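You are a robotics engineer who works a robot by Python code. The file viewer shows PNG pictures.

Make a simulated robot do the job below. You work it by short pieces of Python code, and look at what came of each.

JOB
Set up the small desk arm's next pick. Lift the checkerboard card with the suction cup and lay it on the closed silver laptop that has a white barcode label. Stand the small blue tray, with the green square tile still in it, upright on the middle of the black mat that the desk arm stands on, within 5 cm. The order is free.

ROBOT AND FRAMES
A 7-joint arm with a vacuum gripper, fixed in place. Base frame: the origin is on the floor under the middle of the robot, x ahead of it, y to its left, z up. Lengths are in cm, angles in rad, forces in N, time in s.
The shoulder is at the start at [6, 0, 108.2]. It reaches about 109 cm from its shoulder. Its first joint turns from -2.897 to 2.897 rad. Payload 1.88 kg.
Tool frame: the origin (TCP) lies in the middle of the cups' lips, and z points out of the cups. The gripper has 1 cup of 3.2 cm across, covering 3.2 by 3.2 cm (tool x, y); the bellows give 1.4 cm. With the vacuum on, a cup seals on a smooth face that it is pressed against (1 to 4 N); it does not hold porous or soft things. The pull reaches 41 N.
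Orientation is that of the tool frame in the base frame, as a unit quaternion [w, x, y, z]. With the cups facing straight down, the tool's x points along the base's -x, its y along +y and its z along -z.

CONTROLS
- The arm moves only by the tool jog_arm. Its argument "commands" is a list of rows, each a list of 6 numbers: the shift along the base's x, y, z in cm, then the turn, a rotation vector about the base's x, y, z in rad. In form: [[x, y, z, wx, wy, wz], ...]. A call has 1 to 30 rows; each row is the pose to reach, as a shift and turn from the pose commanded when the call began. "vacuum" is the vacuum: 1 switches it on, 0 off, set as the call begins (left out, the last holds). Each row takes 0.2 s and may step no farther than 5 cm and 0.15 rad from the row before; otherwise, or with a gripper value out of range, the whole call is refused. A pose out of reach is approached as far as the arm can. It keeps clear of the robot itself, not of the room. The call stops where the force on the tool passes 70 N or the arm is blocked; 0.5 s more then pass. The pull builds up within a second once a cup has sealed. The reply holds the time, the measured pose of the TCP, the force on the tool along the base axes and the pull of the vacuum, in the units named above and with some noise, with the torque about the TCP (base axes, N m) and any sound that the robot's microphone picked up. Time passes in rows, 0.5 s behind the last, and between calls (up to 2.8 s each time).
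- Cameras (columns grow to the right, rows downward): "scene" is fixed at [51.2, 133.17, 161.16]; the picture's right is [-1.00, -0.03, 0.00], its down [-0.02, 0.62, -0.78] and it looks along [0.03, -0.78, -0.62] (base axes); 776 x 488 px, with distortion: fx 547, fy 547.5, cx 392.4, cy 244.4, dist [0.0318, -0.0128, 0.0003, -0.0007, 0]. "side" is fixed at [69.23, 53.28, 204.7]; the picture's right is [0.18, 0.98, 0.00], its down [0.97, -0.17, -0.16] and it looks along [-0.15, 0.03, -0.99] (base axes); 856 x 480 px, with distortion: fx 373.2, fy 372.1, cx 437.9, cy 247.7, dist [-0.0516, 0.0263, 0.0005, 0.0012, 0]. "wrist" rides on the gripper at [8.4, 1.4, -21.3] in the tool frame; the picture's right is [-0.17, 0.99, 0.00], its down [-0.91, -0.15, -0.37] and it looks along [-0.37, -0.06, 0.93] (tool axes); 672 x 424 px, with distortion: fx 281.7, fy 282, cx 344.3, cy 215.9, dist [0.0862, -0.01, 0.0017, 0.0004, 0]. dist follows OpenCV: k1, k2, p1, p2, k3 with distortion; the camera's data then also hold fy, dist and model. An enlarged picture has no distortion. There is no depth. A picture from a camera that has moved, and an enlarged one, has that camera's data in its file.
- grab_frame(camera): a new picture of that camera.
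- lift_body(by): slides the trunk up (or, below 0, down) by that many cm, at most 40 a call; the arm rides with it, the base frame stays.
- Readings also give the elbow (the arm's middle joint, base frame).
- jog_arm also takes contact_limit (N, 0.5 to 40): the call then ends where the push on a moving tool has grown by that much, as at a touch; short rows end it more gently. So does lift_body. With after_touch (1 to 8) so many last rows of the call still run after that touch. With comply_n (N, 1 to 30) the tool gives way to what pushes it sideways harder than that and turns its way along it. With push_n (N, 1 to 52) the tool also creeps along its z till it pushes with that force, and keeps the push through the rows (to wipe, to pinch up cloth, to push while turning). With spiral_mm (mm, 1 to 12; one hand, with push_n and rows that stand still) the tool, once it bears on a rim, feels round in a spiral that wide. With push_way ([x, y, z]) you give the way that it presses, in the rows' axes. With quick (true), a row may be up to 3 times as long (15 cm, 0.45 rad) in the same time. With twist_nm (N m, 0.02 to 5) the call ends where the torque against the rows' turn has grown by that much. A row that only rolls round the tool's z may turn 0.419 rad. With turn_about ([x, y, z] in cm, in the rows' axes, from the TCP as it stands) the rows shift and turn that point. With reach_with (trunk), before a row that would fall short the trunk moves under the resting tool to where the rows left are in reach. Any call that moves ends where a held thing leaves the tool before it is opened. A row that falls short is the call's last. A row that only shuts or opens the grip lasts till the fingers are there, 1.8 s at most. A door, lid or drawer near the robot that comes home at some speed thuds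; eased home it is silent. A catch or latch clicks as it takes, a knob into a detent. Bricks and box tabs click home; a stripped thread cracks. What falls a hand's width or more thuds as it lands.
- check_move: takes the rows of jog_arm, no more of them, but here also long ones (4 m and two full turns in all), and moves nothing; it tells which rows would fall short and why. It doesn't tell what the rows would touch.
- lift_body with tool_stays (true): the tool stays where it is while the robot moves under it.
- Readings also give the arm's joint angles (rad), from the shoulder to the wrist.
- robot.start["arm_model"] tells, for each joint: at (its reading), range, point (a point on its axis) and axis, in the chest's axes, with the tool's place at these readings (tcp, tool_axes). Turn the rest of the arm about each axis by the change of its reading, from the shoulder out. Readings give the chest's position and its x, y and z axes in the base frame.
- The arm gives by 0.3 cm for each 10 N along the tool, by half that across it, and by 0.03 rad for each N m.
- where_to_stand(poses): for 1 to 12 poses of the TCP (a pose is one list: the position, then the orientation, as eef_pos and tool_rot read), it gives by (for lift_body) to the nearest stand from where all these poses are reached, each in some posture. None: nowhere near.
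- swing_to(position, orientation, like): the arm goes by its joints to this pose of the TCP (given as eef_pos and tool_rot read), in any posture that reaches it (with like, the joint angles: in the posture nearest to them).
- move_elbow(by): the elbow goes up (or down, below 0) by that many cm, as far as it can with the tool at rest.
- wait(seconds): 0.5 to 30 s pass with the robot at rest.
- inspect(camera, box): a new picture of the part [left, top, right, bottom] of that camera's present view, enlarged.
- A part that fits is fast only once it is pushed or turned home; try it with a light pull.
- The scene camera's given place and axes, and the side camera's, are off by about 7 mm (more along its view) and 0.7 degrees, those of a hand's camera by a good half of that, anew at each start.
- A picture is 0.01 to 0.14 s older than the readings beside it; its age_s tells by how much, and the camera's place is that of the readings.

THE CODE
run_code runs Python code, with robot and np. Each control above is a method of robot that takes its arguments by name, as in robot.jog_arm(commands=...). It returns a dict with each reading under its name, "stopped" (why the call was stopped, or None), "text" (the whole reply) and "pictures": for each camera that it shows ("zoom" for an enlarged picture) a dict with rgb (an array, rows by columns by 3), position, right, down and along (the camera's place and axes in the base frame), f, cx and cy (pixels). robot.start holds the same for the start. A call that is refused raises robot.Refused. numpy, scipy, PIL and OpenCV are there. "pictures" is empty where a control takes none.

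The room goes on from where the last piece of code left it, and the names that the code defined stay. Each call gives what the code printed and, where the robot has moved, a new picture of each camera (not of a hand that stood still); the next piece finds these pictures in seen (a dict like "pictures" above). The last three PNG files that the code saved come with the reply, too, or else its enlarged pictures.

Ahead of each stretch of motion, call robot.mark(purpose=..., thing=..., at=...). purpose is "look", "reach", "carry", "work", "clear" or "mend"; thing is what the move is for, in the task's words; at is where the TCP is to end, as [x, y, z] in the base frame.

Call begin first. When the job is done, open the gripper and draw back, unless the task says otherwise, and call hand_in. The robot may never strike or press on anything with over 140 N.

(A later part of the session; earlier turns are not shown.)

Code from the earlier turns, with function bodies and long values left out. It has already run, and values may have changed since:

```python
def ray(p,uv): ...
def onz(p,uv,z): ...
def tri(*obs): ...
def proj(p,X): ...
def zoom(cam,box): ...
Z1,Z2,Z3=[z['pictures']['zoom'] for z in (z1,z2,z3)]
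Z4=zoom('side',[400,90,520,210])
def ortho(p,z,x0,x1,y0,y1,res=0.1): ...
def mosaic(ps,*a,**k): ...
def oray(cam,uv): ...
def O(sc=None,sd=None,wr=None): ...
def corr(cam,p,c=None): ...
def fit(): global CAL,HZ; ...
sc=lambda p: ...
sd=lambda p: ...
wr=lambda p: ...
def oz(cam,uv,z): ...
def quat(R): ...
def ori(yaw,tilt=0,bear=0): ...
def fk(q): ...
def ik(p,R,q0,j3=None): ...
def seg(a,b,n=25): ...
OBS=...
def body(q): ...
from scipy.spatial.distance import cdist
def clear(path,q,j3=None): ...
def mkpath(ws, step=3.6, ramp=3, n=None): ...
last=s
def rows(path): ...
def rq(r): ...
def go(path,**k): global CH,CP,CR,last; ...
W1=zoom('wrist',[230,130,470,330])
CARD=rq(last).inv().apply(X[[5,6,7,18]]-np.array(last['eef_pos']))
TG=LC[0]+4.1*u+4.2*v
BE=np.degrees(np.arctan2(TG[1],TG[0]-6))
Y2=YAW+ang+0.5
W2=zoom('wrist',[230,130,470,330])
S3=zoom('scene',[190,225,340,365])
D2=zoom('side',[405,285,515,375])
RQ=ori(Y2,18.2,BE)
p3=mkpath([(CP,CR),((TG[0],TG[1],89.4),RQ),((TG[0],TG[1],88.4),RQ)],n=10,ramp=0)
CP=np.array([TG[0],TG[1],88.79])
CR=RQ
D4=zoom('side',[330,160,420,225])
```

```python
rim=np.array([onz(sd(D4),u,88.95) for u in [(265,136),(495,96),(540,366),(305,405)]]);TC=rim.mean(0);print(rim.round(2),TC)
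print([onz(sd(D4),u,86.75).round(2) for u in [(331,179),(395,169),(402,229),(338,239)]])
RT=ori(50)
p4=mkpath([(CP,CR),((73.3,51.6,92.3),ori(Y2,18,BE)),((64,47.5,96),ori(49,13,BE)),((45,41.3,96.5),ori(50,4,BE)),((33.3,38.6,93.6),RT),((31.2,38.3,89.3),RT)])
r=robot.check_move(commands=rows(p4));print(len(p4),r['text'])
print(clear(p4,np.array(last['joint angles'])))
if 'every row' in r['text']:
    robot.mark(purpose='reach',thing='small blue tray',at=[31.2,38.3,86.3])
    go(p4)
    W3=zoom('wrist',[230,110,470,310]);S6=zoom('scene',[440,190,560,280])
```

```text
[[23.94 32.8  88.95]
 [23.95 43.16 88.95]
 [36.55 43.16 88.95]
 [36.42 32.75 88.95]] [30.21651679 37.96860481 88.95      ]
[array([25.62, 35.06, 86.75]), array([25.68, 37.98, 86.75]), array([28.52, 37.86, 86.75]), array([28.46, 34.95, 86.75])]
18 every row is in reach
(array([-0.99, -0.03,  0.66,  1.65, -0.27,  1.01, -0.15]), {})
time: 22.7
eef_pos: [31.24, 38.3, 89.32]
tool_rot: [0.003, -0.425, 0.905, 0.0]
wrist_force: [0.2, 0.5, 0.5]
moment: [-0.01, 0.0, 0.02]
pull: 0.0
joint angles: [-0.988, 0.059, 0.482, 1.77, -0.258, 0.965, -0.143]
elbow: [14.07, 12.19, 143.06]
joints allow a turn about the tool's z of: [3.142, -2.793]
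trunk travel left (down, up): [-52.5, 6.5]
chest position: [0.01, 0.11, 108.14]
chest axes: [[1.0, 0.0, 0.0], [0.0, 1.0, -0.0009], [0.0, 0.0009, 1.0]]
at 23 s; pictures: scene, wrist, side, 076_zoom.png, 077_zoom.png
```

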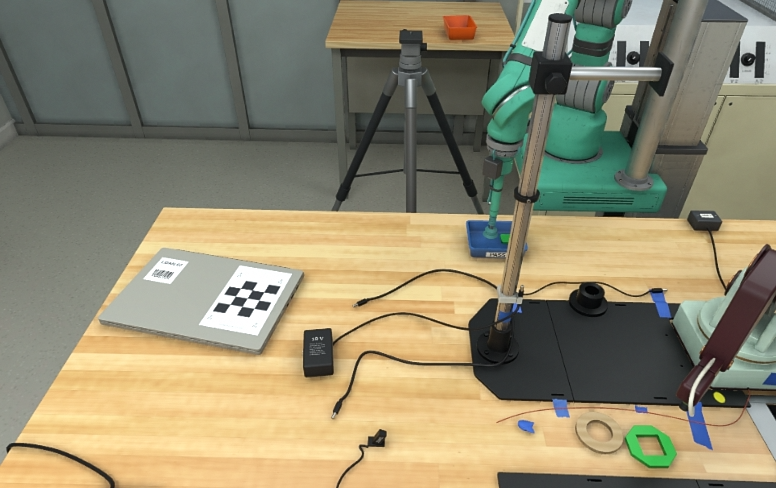

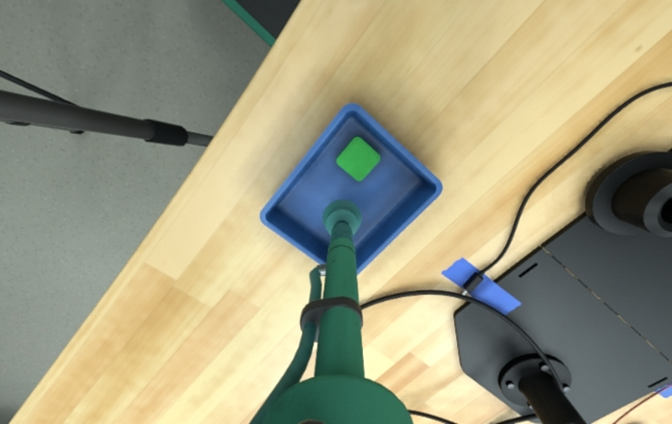

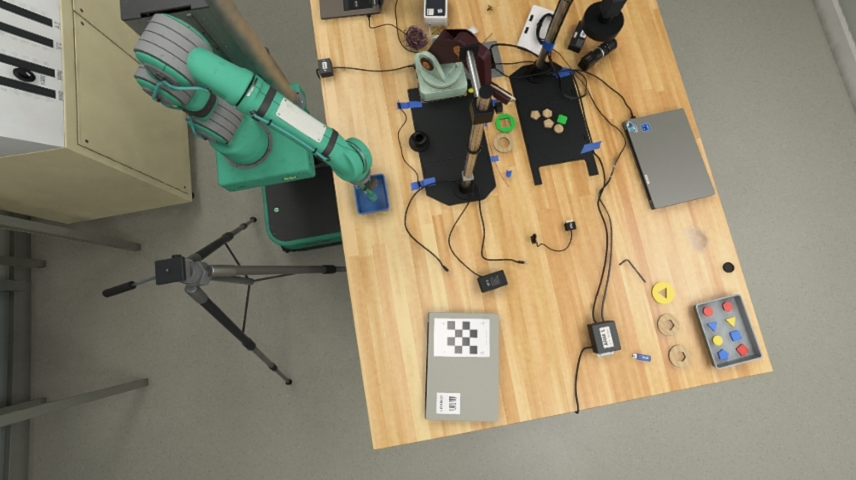

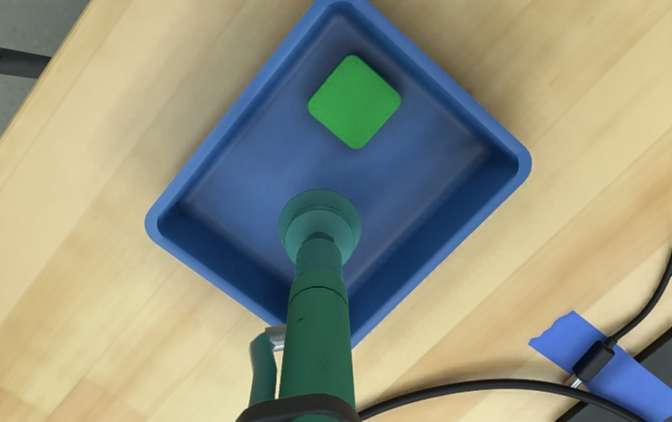

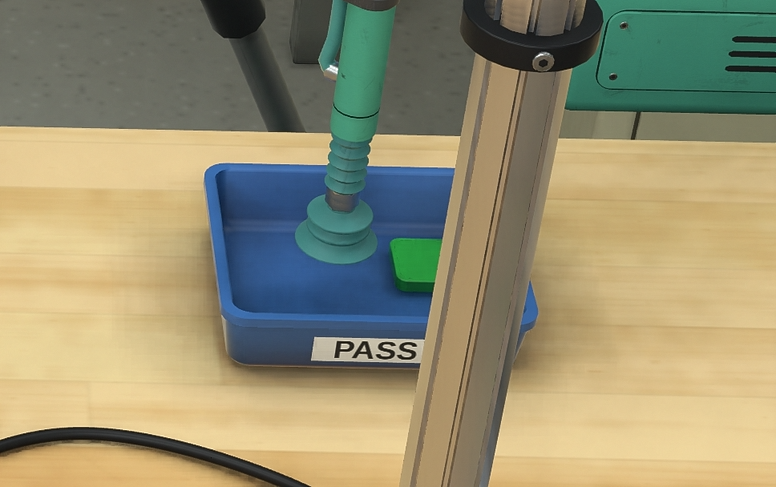

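```python
tile=np.array([onz(wr(W3),u,86.75) for u in [(353,55),(401,99),(357,149),(308,106)]]);print(tile.round(2))
gap=31.2-1.6-tile[:,0].max();print('gap',gap)
if gap>0.5:
    go([(np.array([31.2,38.3,z]),RT) for z in (88.85,88.4,87.95,87.5,87.05,86.7,86.4,86.15,85.9,85.65,85.4,85.15)],vacuum=1,contact_limit=2.5)
    W4=zoom('wrist',[220,100,480,320]);S7=zoom('scene',[440,190,560,280]);D5=zoom('side',[395,75,525,210])
```

```text
[[25.7  35.26 86.75]
 [25.74 37.87 86.75]
 [28.44 37.88 86.75]
 [28.38 35.18 86.75]]
gap 1.155035350195174
time: 25.1
eef_pos: [31.02, 38.04, 86.34]
tool_rot: [0.002, -0.425, 0.905, 0.0]
wrist_force: [0.0, -0.4, 1.1]
moment: [-0.04, 0.07, 0.02]
pull: 41.0
joint angles: [-0.99, 0.089, 0.52, 1.77, -0.236, 0.888, -0.119]
elbow: [14.84, 13.8, 141.86]
joints allow a turn about the tool's z of: [3.142, -2.793]
trunk travel left (down, up): [-52.5, 6.5]
chest position: [-0.05, -0.11, 108.12]
chest axes: [[1.0, 0.0, 0.0006], [0.0, 1.0, -0.0002], [-0.0006, 0.0002, 1.0]]
stopped in row 10: the force on the tool changed by as much as was asked; the commanded pose now lies on the row's line, as far along as the tool got
at 25 s; pictures: scene, wrist, side, 080_zoom.png, 081_zoom.png, 082_zoom.png
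```

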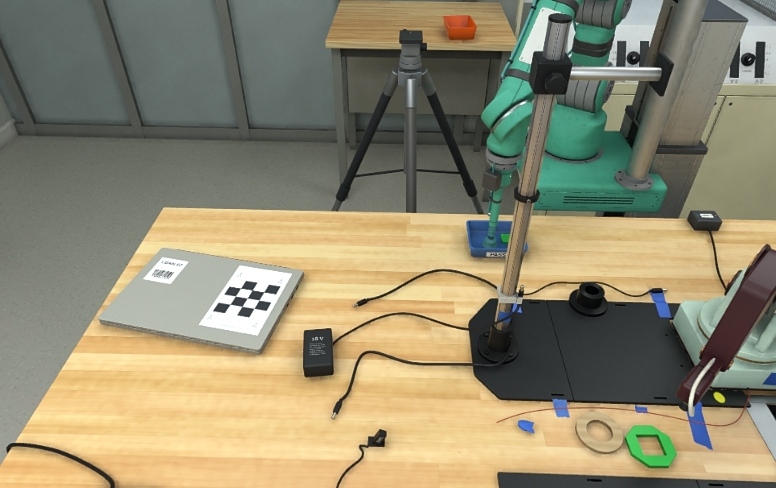

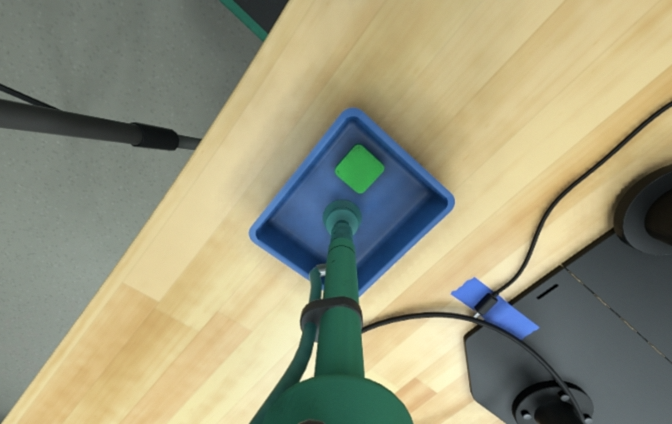

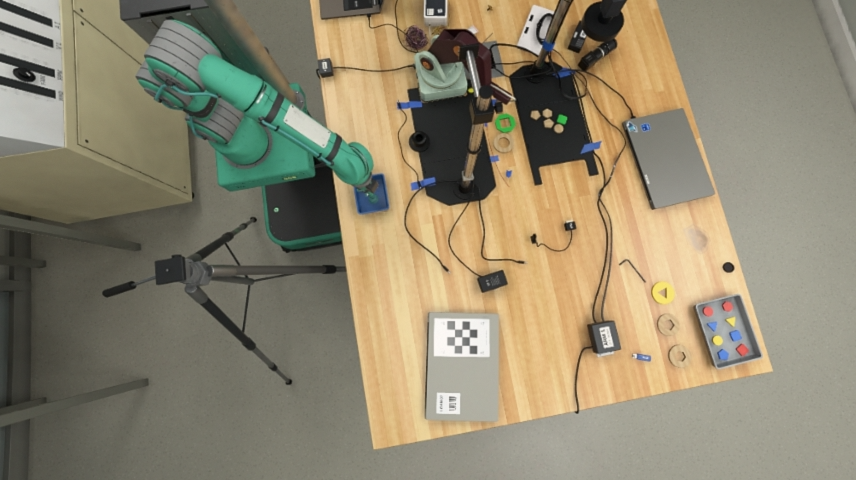

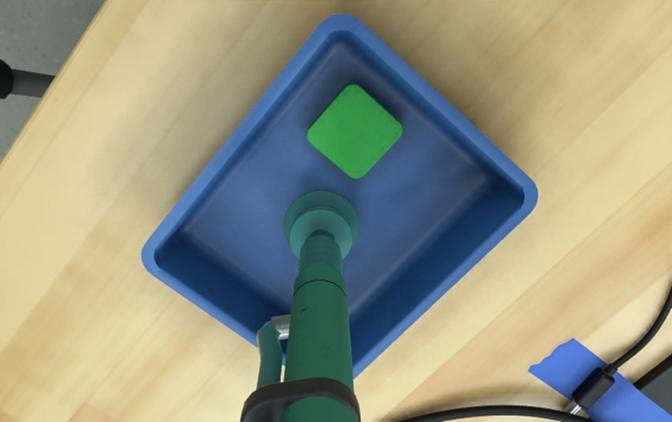

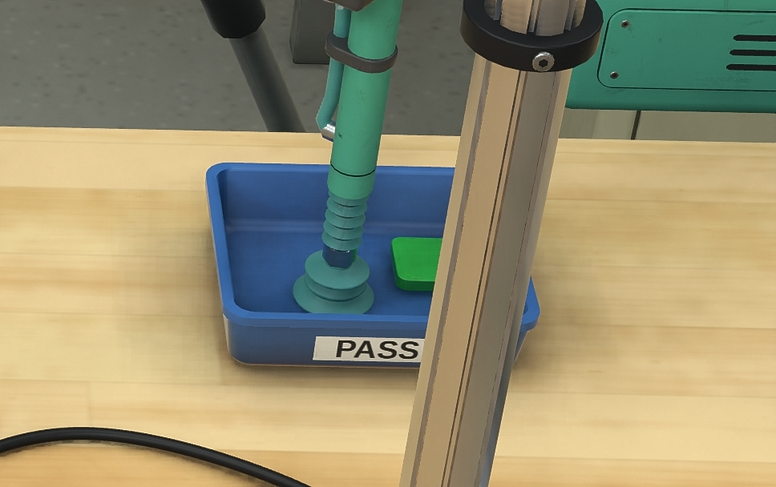

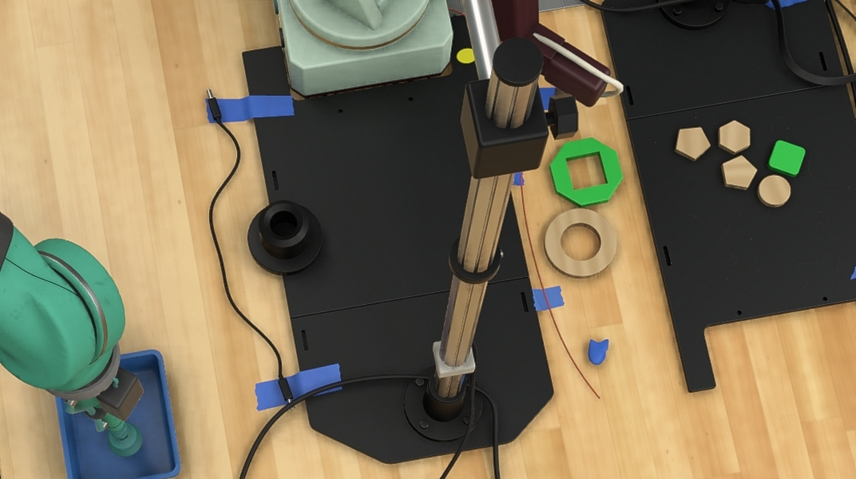

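```python
CP=np.array([31.2,38.3,86.34]);CR=RT
mp=np.array([onz(sd(D5),u,86.35) for u in [(243,52),(388,464),(511,441),(554,394),(309,426)]]+[oz('scene',(541,53),86.35)]);print(mp.round(2))
MID=np.array([(mp[[0,5],0].mean()+mp[[1,2],0].mean())/2,(mp[[0,4],1].mean()+mp[[3,5],1].mean())/2]);print('mid',MID)
print('lens top',tri((sc(Z2),(418,204)),(sd(Z4),(265,191)),(wr(W1),(162,80))))
T2=MID+[0.85,0.07]
p5=mkpath([(CP,CR),((30.9,38.6,89.5),RT),((28,41.5,92.9),RT),((20.5,51,93.6),RT),((17,61,93.4),RT),((T2[0],T2[1]-1.6,92.0),RT),((T2[0],T2[1],88.2),RT)],step=2.6)
print(len(p5));print(np.array([p for p,_ in p5]).round(1))
for j3 in (None,0.1,0.5): print(clear(p5,np.array(last['joint angles']),j3))
g=np.array([[a-.87,b-.07,-.35] for a in np.linspace(-6.3,6.3,14) for b in np.linspace(-5.2,5.2,12)])
print({k:round(min(cdist(p+g,Oo).min() for p,R in p5)-ro,1) for k,(Oo,ro) in OBS.items()})
print(robot.check_move(commands=rows(p5))['text'])
```

```text
[[-5.86 55.66 86.35]
 [38.01 62.04 86.35]
 [37.91 73.83 86.35]
 [34.14 78.75 86.35]
 [33.04 55.39 86.35]
 [-5.84 79.22 86.35]]
mid [16.05554197 67.25494281]
lens top (array([14.37, 56.29, 90.18]), [0.11, 0.13, 0.12])
19
[[31.2 38.3 87. ]
 [31.1 38.4 88.3]
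 [30.8 38.7 90. ]
 [29.4 40.  92. ]
 [27.8 41.7 92.9]
 [26.2 43.4 93.2]
 [24.5 45.3 93.4]
 [22.8 47.4 93.5]
 [21.3 49.5 93.6]
 [20.2 51.7 93.6]
 [19.1 54.  93.6]
 [18.  56.4 93.5]
 [17.3 58.8 93.5]
 [17.  61.2 93.4]
 [16.9 63.9 92.9]
 [16.9 65.9 91.8]
 [16.9 66.8 90.3]
 [16.9 67.2 89. ]
 [16.9 67.3 88.2]]
(array([-1.41,  0.73,  0.24,  1.02, -0.38,  1.36,  0.15]), {'post': (np.float64(8.0), 'wrist', [17.0, 67.0, 90.0]), 'boom': (np.float64(4.8), 'wrist', [17.0, 64.0, 93.0]), 'desk1': (np.float64(9.3), 'grip', [17.0, 67.0, 88.0]), 'desk2': (np.float64(11.7), 'grip', [17.0, 67.0, 88.0]), 'desk3': (np.float64(9.0), 'cam', [17.0, 67.0, 88.0]), 'deskbase': (np.float64(14.2), 'stem', [17.0, 67.0, 89.0]), 'lens': (np.float64(2.6), 'stem', [18.0, 56.0, 94.0])})
(array([-1.41,  0.79,  0.1 ,  1.11, -0.38,  1.34,  0.16]), {'post': (np.float64(8.0), 'wrist', [17.0, 67.0, 90.0]), 'boom': (np.float64(4.8), 'wrist', [17.0, 64.0, 93.0]), 'desk1': (np.float64(9.3), 'grip', [17.0, 67.0, 88.0]), 'desk2': (np.float64(11.7), 'grip', [17.0, 67.0, 88.0]), 'desk3': (np.float64(9.0), 'cam', [17.0, 67.0, 88.0]), 'deskbase': (np.float64(14.2), 'stem', [17.0, 67.0, 89.0]), 'lens': (np.float64(2.6), 'stem', [18.0, 56.0, 94.0])})
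(array([-1.41,  0.63,  0.5 ,  0.81, -0.41,  1.42,  0.13]), {'post': (np.float64(8.0), 'wrist', [17.0, 67.0, 90.0]), 'boom': (np.float64(4.8), 'wrist', [17.0, 64.0, 93.0]), 'desk1': (np.float64(9.3), 'grip', [17.0, 67.0, 88.0]), 'desk2': (np.float64(11.7), 'grip', [17.0, 67.0, 88.0]), 'desk3': (np.float64(9.0), 'cam', [17.0, 67.0, 88.0]), 'deskbase': (np.float64(14.2), 'stem', [17.0, 67.0, 89.0]), 'lens': (np.float64(2.6), 'stem', [18.0, 56.0, 94.0])})
{'post': np.float64(8.8), 'boom': np.float64(40.6), 'desk1': np.float64(8.1), 'desk2': np.float64(10.1), 'desk3': np.float64(13.1), 'deskbase': np.float64(8.7), 'lens': np.float64(1.8), 'tripod': np.float64(39.9)}
every row is in reach
at 25 s; pictures: scene, wrist, side
```

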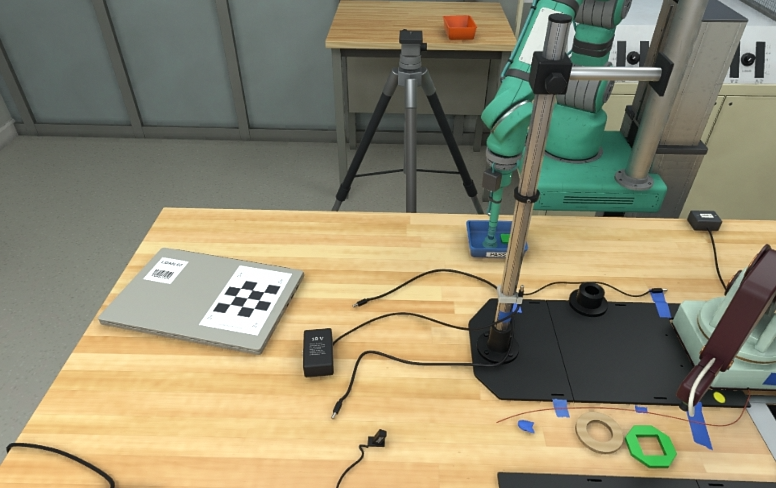

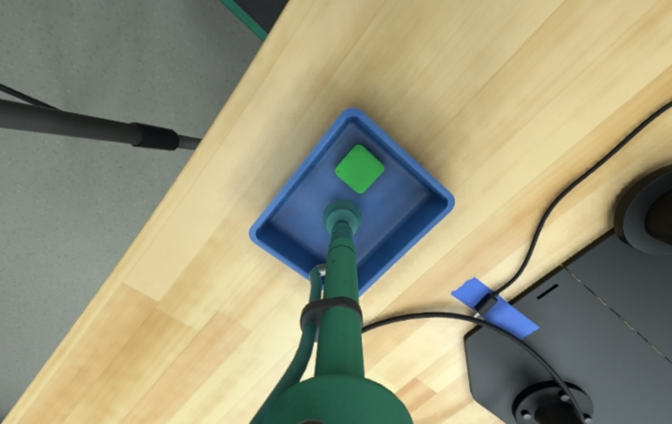

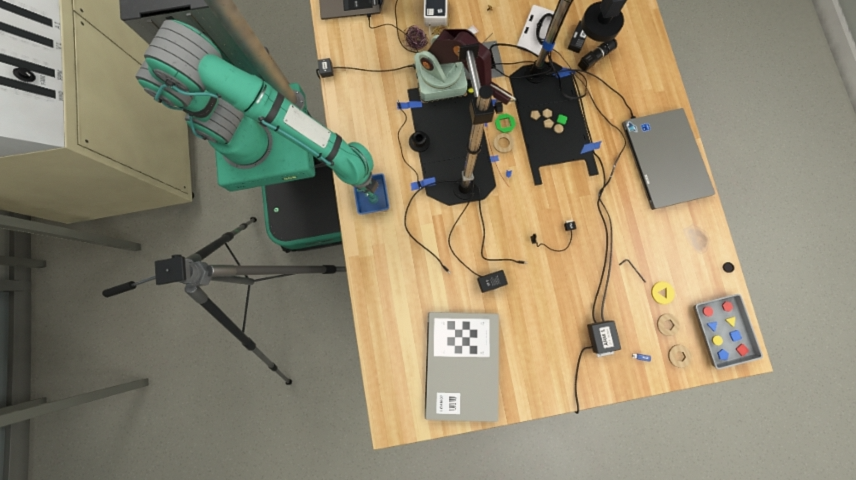

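```python
robot.mark(purpose='carry',thing='small blue tray',at=[float(T2[0]),float(T2[1]),86.65])
go(p5)
S8=zoom('scene',[520,265,690,410])
```

```text
time: 29.7
eef_pos: [16.76, 67.29, 88.24]
tool_rot: [-0.001, -0.424, 0.906, 0.0]
wrist_force: [-0.4, -0.3, -0.7]
moment: [0.03, 0.01, 0.0]
pull: 40.8
joint angles: [-1.41, 0.717, 0.25, 1.026, -0.382, 1.354, 0.152]
elbow: [10.8, 31.36, 131.2]
joints allow a turn about the tool's z of: [2.793, -3.142]
trunk travel left (down, up): [-52.5, 6.5]
chest position: [-0.04, -0.09, 108.12]
chest axes: [[1.0, 0.0, 0.0006], [0.0, 1.0, -0.0003], [-0.0006, 0.0003, 1.0]]
at 30 s; pictures: scene, wrist, side, 087_zoom.png
```

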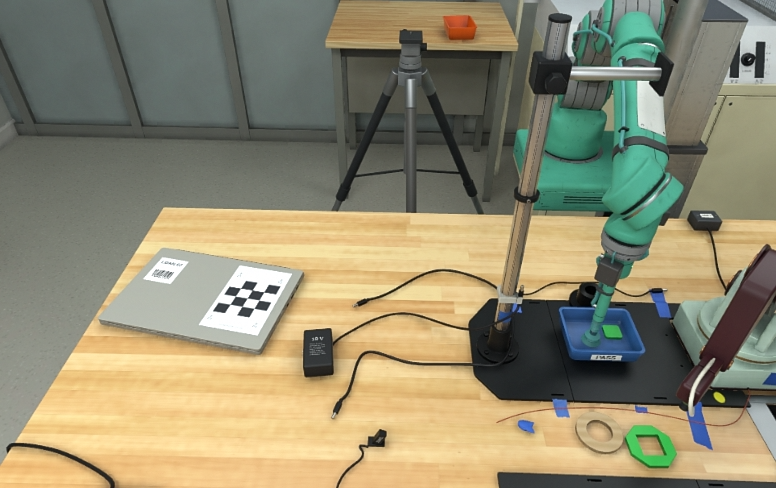

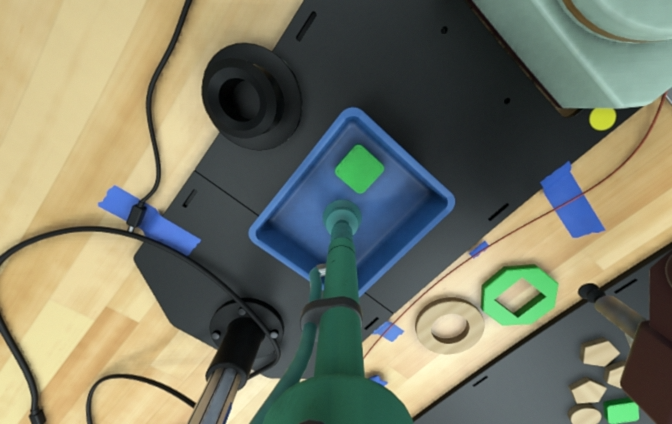

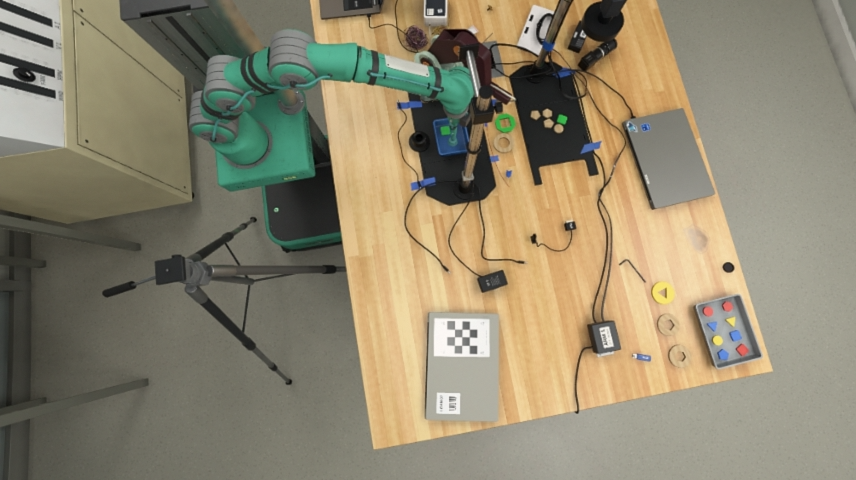

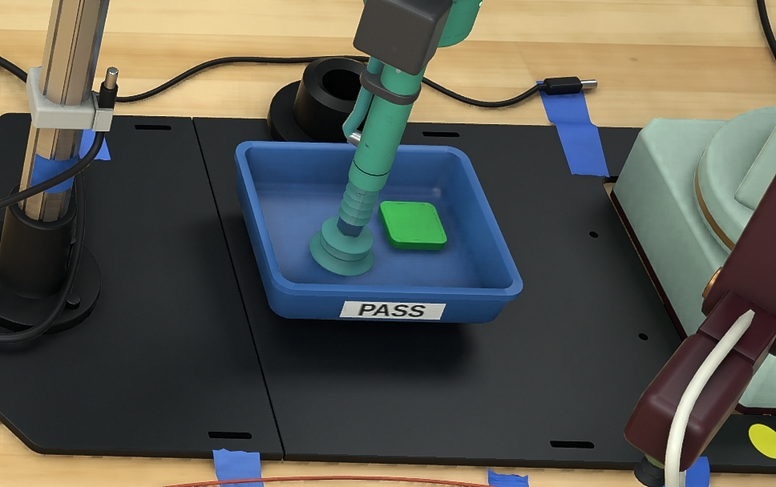

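```python
go([(np.array([T2[0],T2[1],z]),RT) for z in (87.8,87.4,87.1,86.85,86.65,86.45,86.25,86.05,85.85,85.65)],contact_limit=2.5)
```

```text
time: 31.3
eef_pos: [16.92, 67.32, 86.92]
tool_rot: [0.0, -0.424, 0.906, -0.001]
wrist_force: [-0.3, 0.4, 0.4]
moment: [0.01, 0.01, -0.02]
pull: 40.8
joint angles: [-1.408, 0.728, 0.262, 1.026, -0.374, 1.328, 0.161]
elbow: [11.14, 31.67, 130.24]
joints allow a turn about the tool's z of: [2.793, -3.142]
trunk travel left (down, up): [-52.5, 6.5]
chest position: [-0.04, -0.09, 108.12]
chest axes: [[1.0, 0.0, 0.0006], [0.0, 1.0, -0.0004], [-0.0006, 0.0004, 1.0]]
stopped in row 6: the force on the tool changed by as much as was asked; the commanded pose now lies on the row's line, as far along as the tool got
at 31 s; pictures: scene, wrist, side
```

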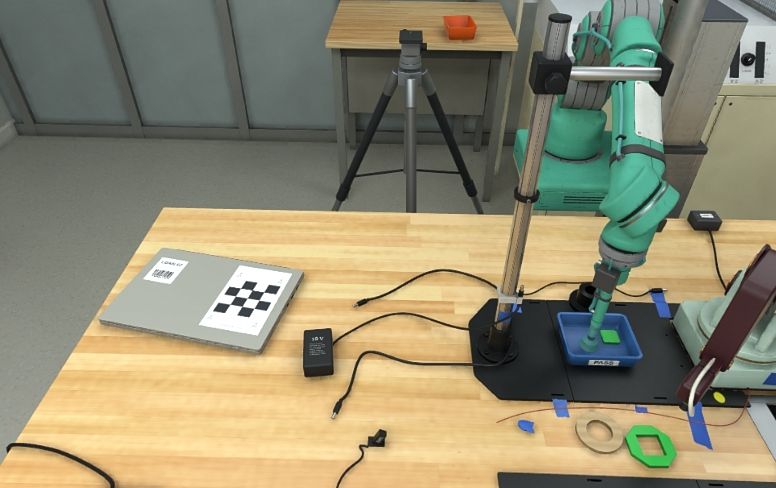

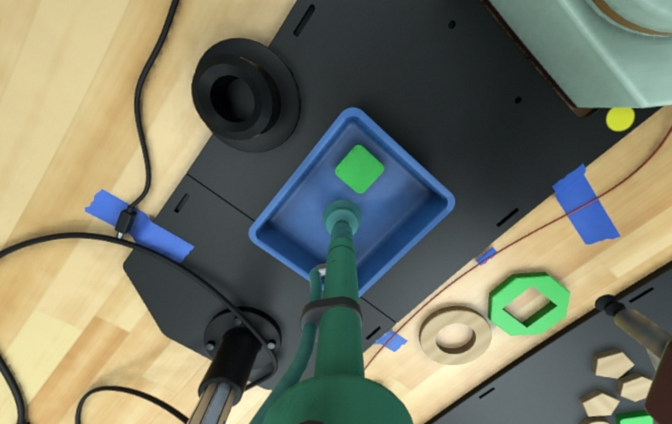

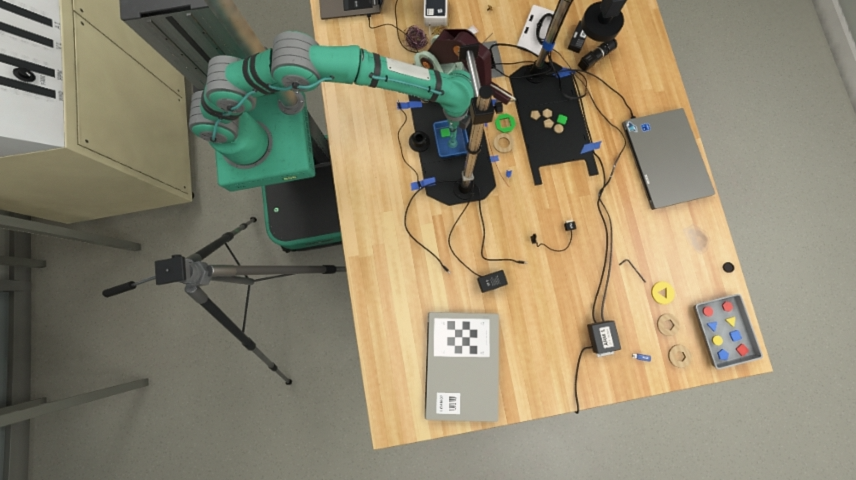

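```python
CP=np.array([T2[0],T2[1],86.9]);CR=RT
p6=mkpath([(CP,CR),((16.9,67.1,90.3),RT),((16.9,64,92.8),RT),((17.4,57,95),RT),((19,45,101),RT)],step=3.2)
print(clear(p6,np.array(last['joint angles'])))
robot.mark(purpose='clear',thing='small blue tray',at=[19,45,101])
go([(CP,CR)],vacuum=0)
if last['pull']<1: go(p6)
S9=zoom('scene',[440,180,776,440]);D6=zoom('side',[395,75,525,210]);S10=zoom('scene',[90,230,320,370])
```

```text
(array([-1.29,  0.01,  0.35,  1.67, -0.37,  1.31,  0.05]), {'post': (np.float64(8.0), 'wrist', [17.0, 67.0, 88.0]), 'boom': (np.float64(4.8), 'wrist', [17.0, 64.0, 93.0]), 'desk1': (np.float64(9.2), 'grip', [17.0, 67.0, 88.0]), 'desk2': (np.float64(11.6), 'grip', [17.0, 67.0, 88.0]), 'desk3': (np.float64(9.0), 'cam', [17.0, 67.0, 88.0]), 'deskbase': (np.float64(14.2), 'stem', [17.0, 67.0, 88.0]), 'lens': (np.float64(3.6), 'stem', [17.0, 58.0, 95.0])})
time: 32.8
eef_pos: [16.92, 67.31, 86.88]
tool_rot: [0.0, -0.424, 0.906, -0.001]
wrist_force: [0.2, -0.1, 0.5]
mean force: [0.13, -0.06, -0.09]
moment: [0.01, 0.05, 0.0]
pull: 0.0
joint angles: [-1.41, 0.721, 0.264, 1.033, -0.374, 1.325, 0.162]
elbow: [10.88, 31.44, 130.82]
joints allow a turn about the tool's z of: [2.793, -3.142]
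trunk travel left (down, up): [-52.5, 6.5]
chest position: [0.0, 0.22, 108.04]
chest axes: [[1.0, 0.0, 0.0002], [0.0, 1.0, -0.0017], [-0.0002, 0.0017, 1.0]]
time: 35.6
eef_pos: [19.02, 45.06, 101.1]
tool_rot: [-0.001, -0.424, 0.906, 0.0]
wrist_force: [0.0, -1.3, -0.2]
moment: [0.02, -0.02, 0.01]
pull: 0.0
joint angles: [-1.288, 0.0, 0.36, 1.67, -0.368, 1.311, 0.047]
elbow: [8.97, 10.32, 145.27]
joints allow a turn about the tool's z of: [2.967, -2.967]
trunk travel left (down, up): [-52.5, 6.5]
chest position: [-0.05, 0.16, 108.03]
chest axes: [[1.0, 0.0, 0.0002], [0.0, 1.0, -0.0011], [-0.0002, 0.0011, 1.0]]
at 36 s; pictures: scene, wrist, side, 093_zoom.png, 094_zoom.png, 095_zoom.png
```

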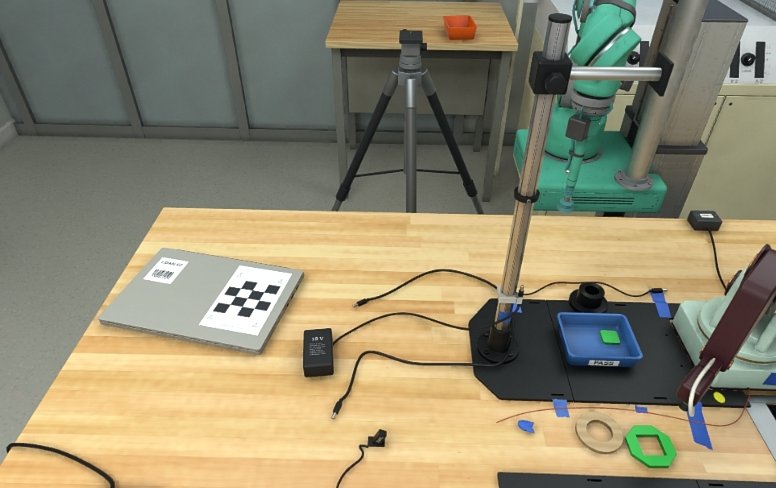

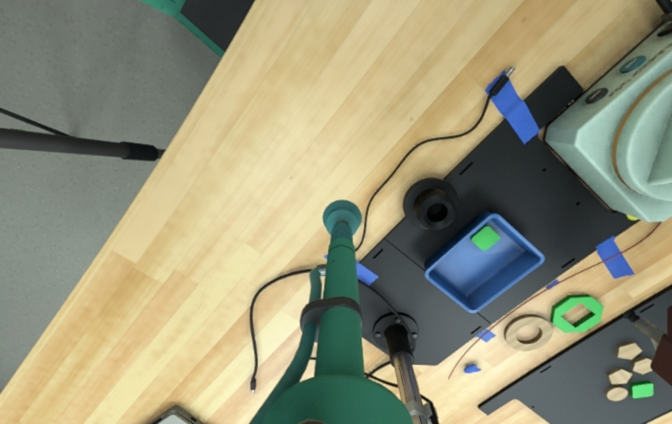

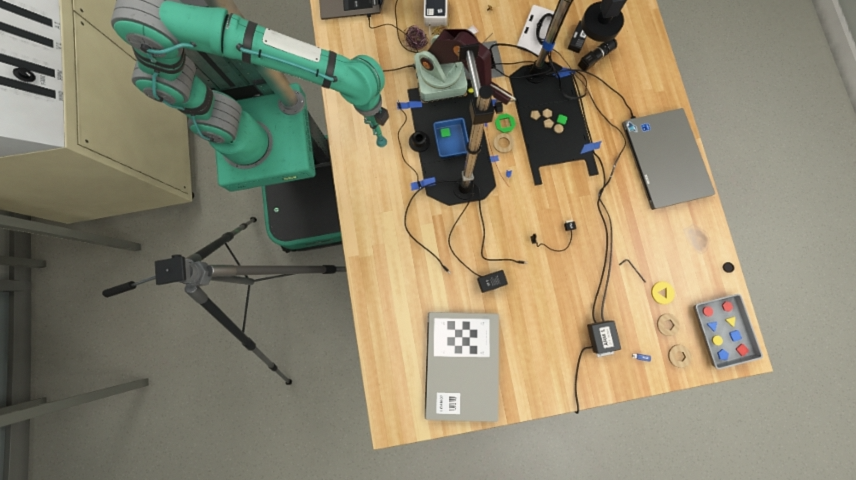

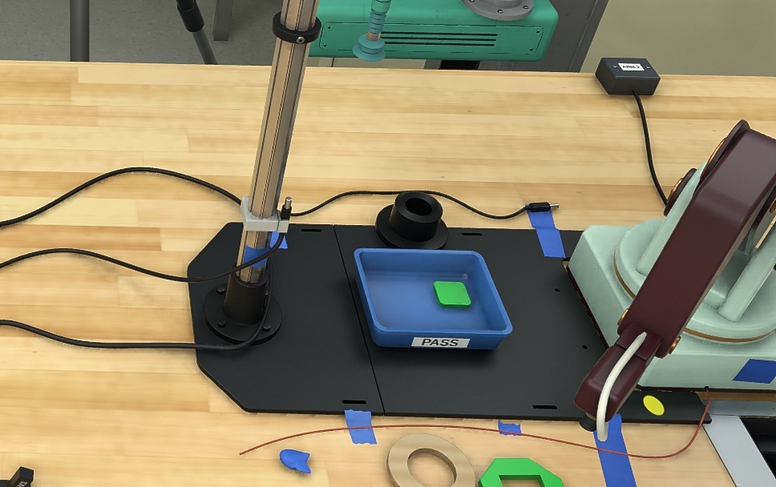

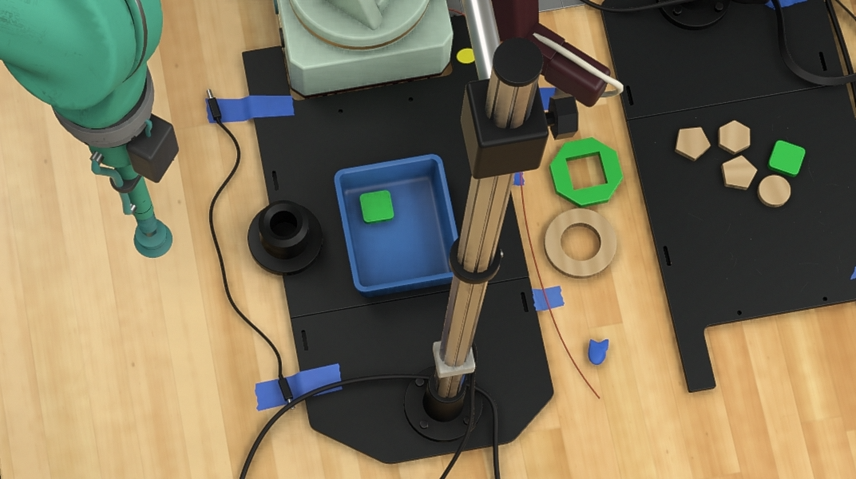

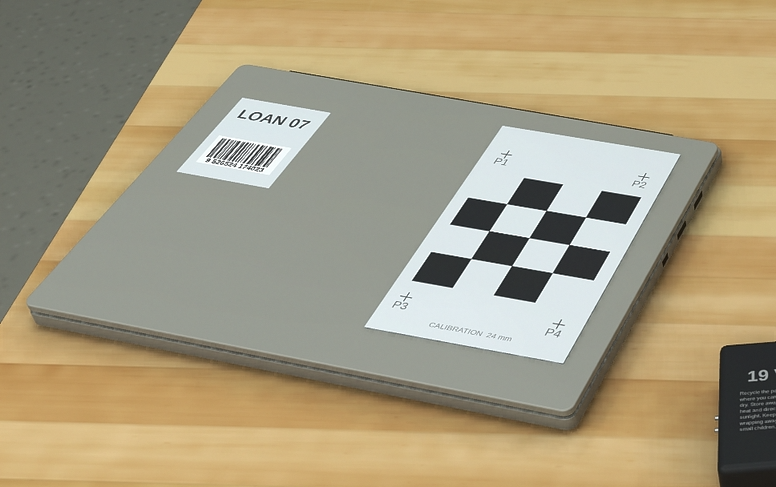

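```python
a=tri((sc(S9),(355,249)),(sd(D6),(356,293)));b=tri((sc(S9),(512,332)),(sd(D6),(440,156)));print(a,b)
c=(a[0]+b[0])/2;print(c,np.linalg.norm(c[:2]-MID))
```

```text
(array([21.93, 61.91, 89.31]), [0.13, 0.13]) (array([10.09, 72.19, 89.63]), [0.08, 0.08])
[16.01 67.05 89.47] 0.20994196314326277
at 36 s; pictures: none, as the robot has not moved
```

Request:
hand_in()

```text
Handed in.
```

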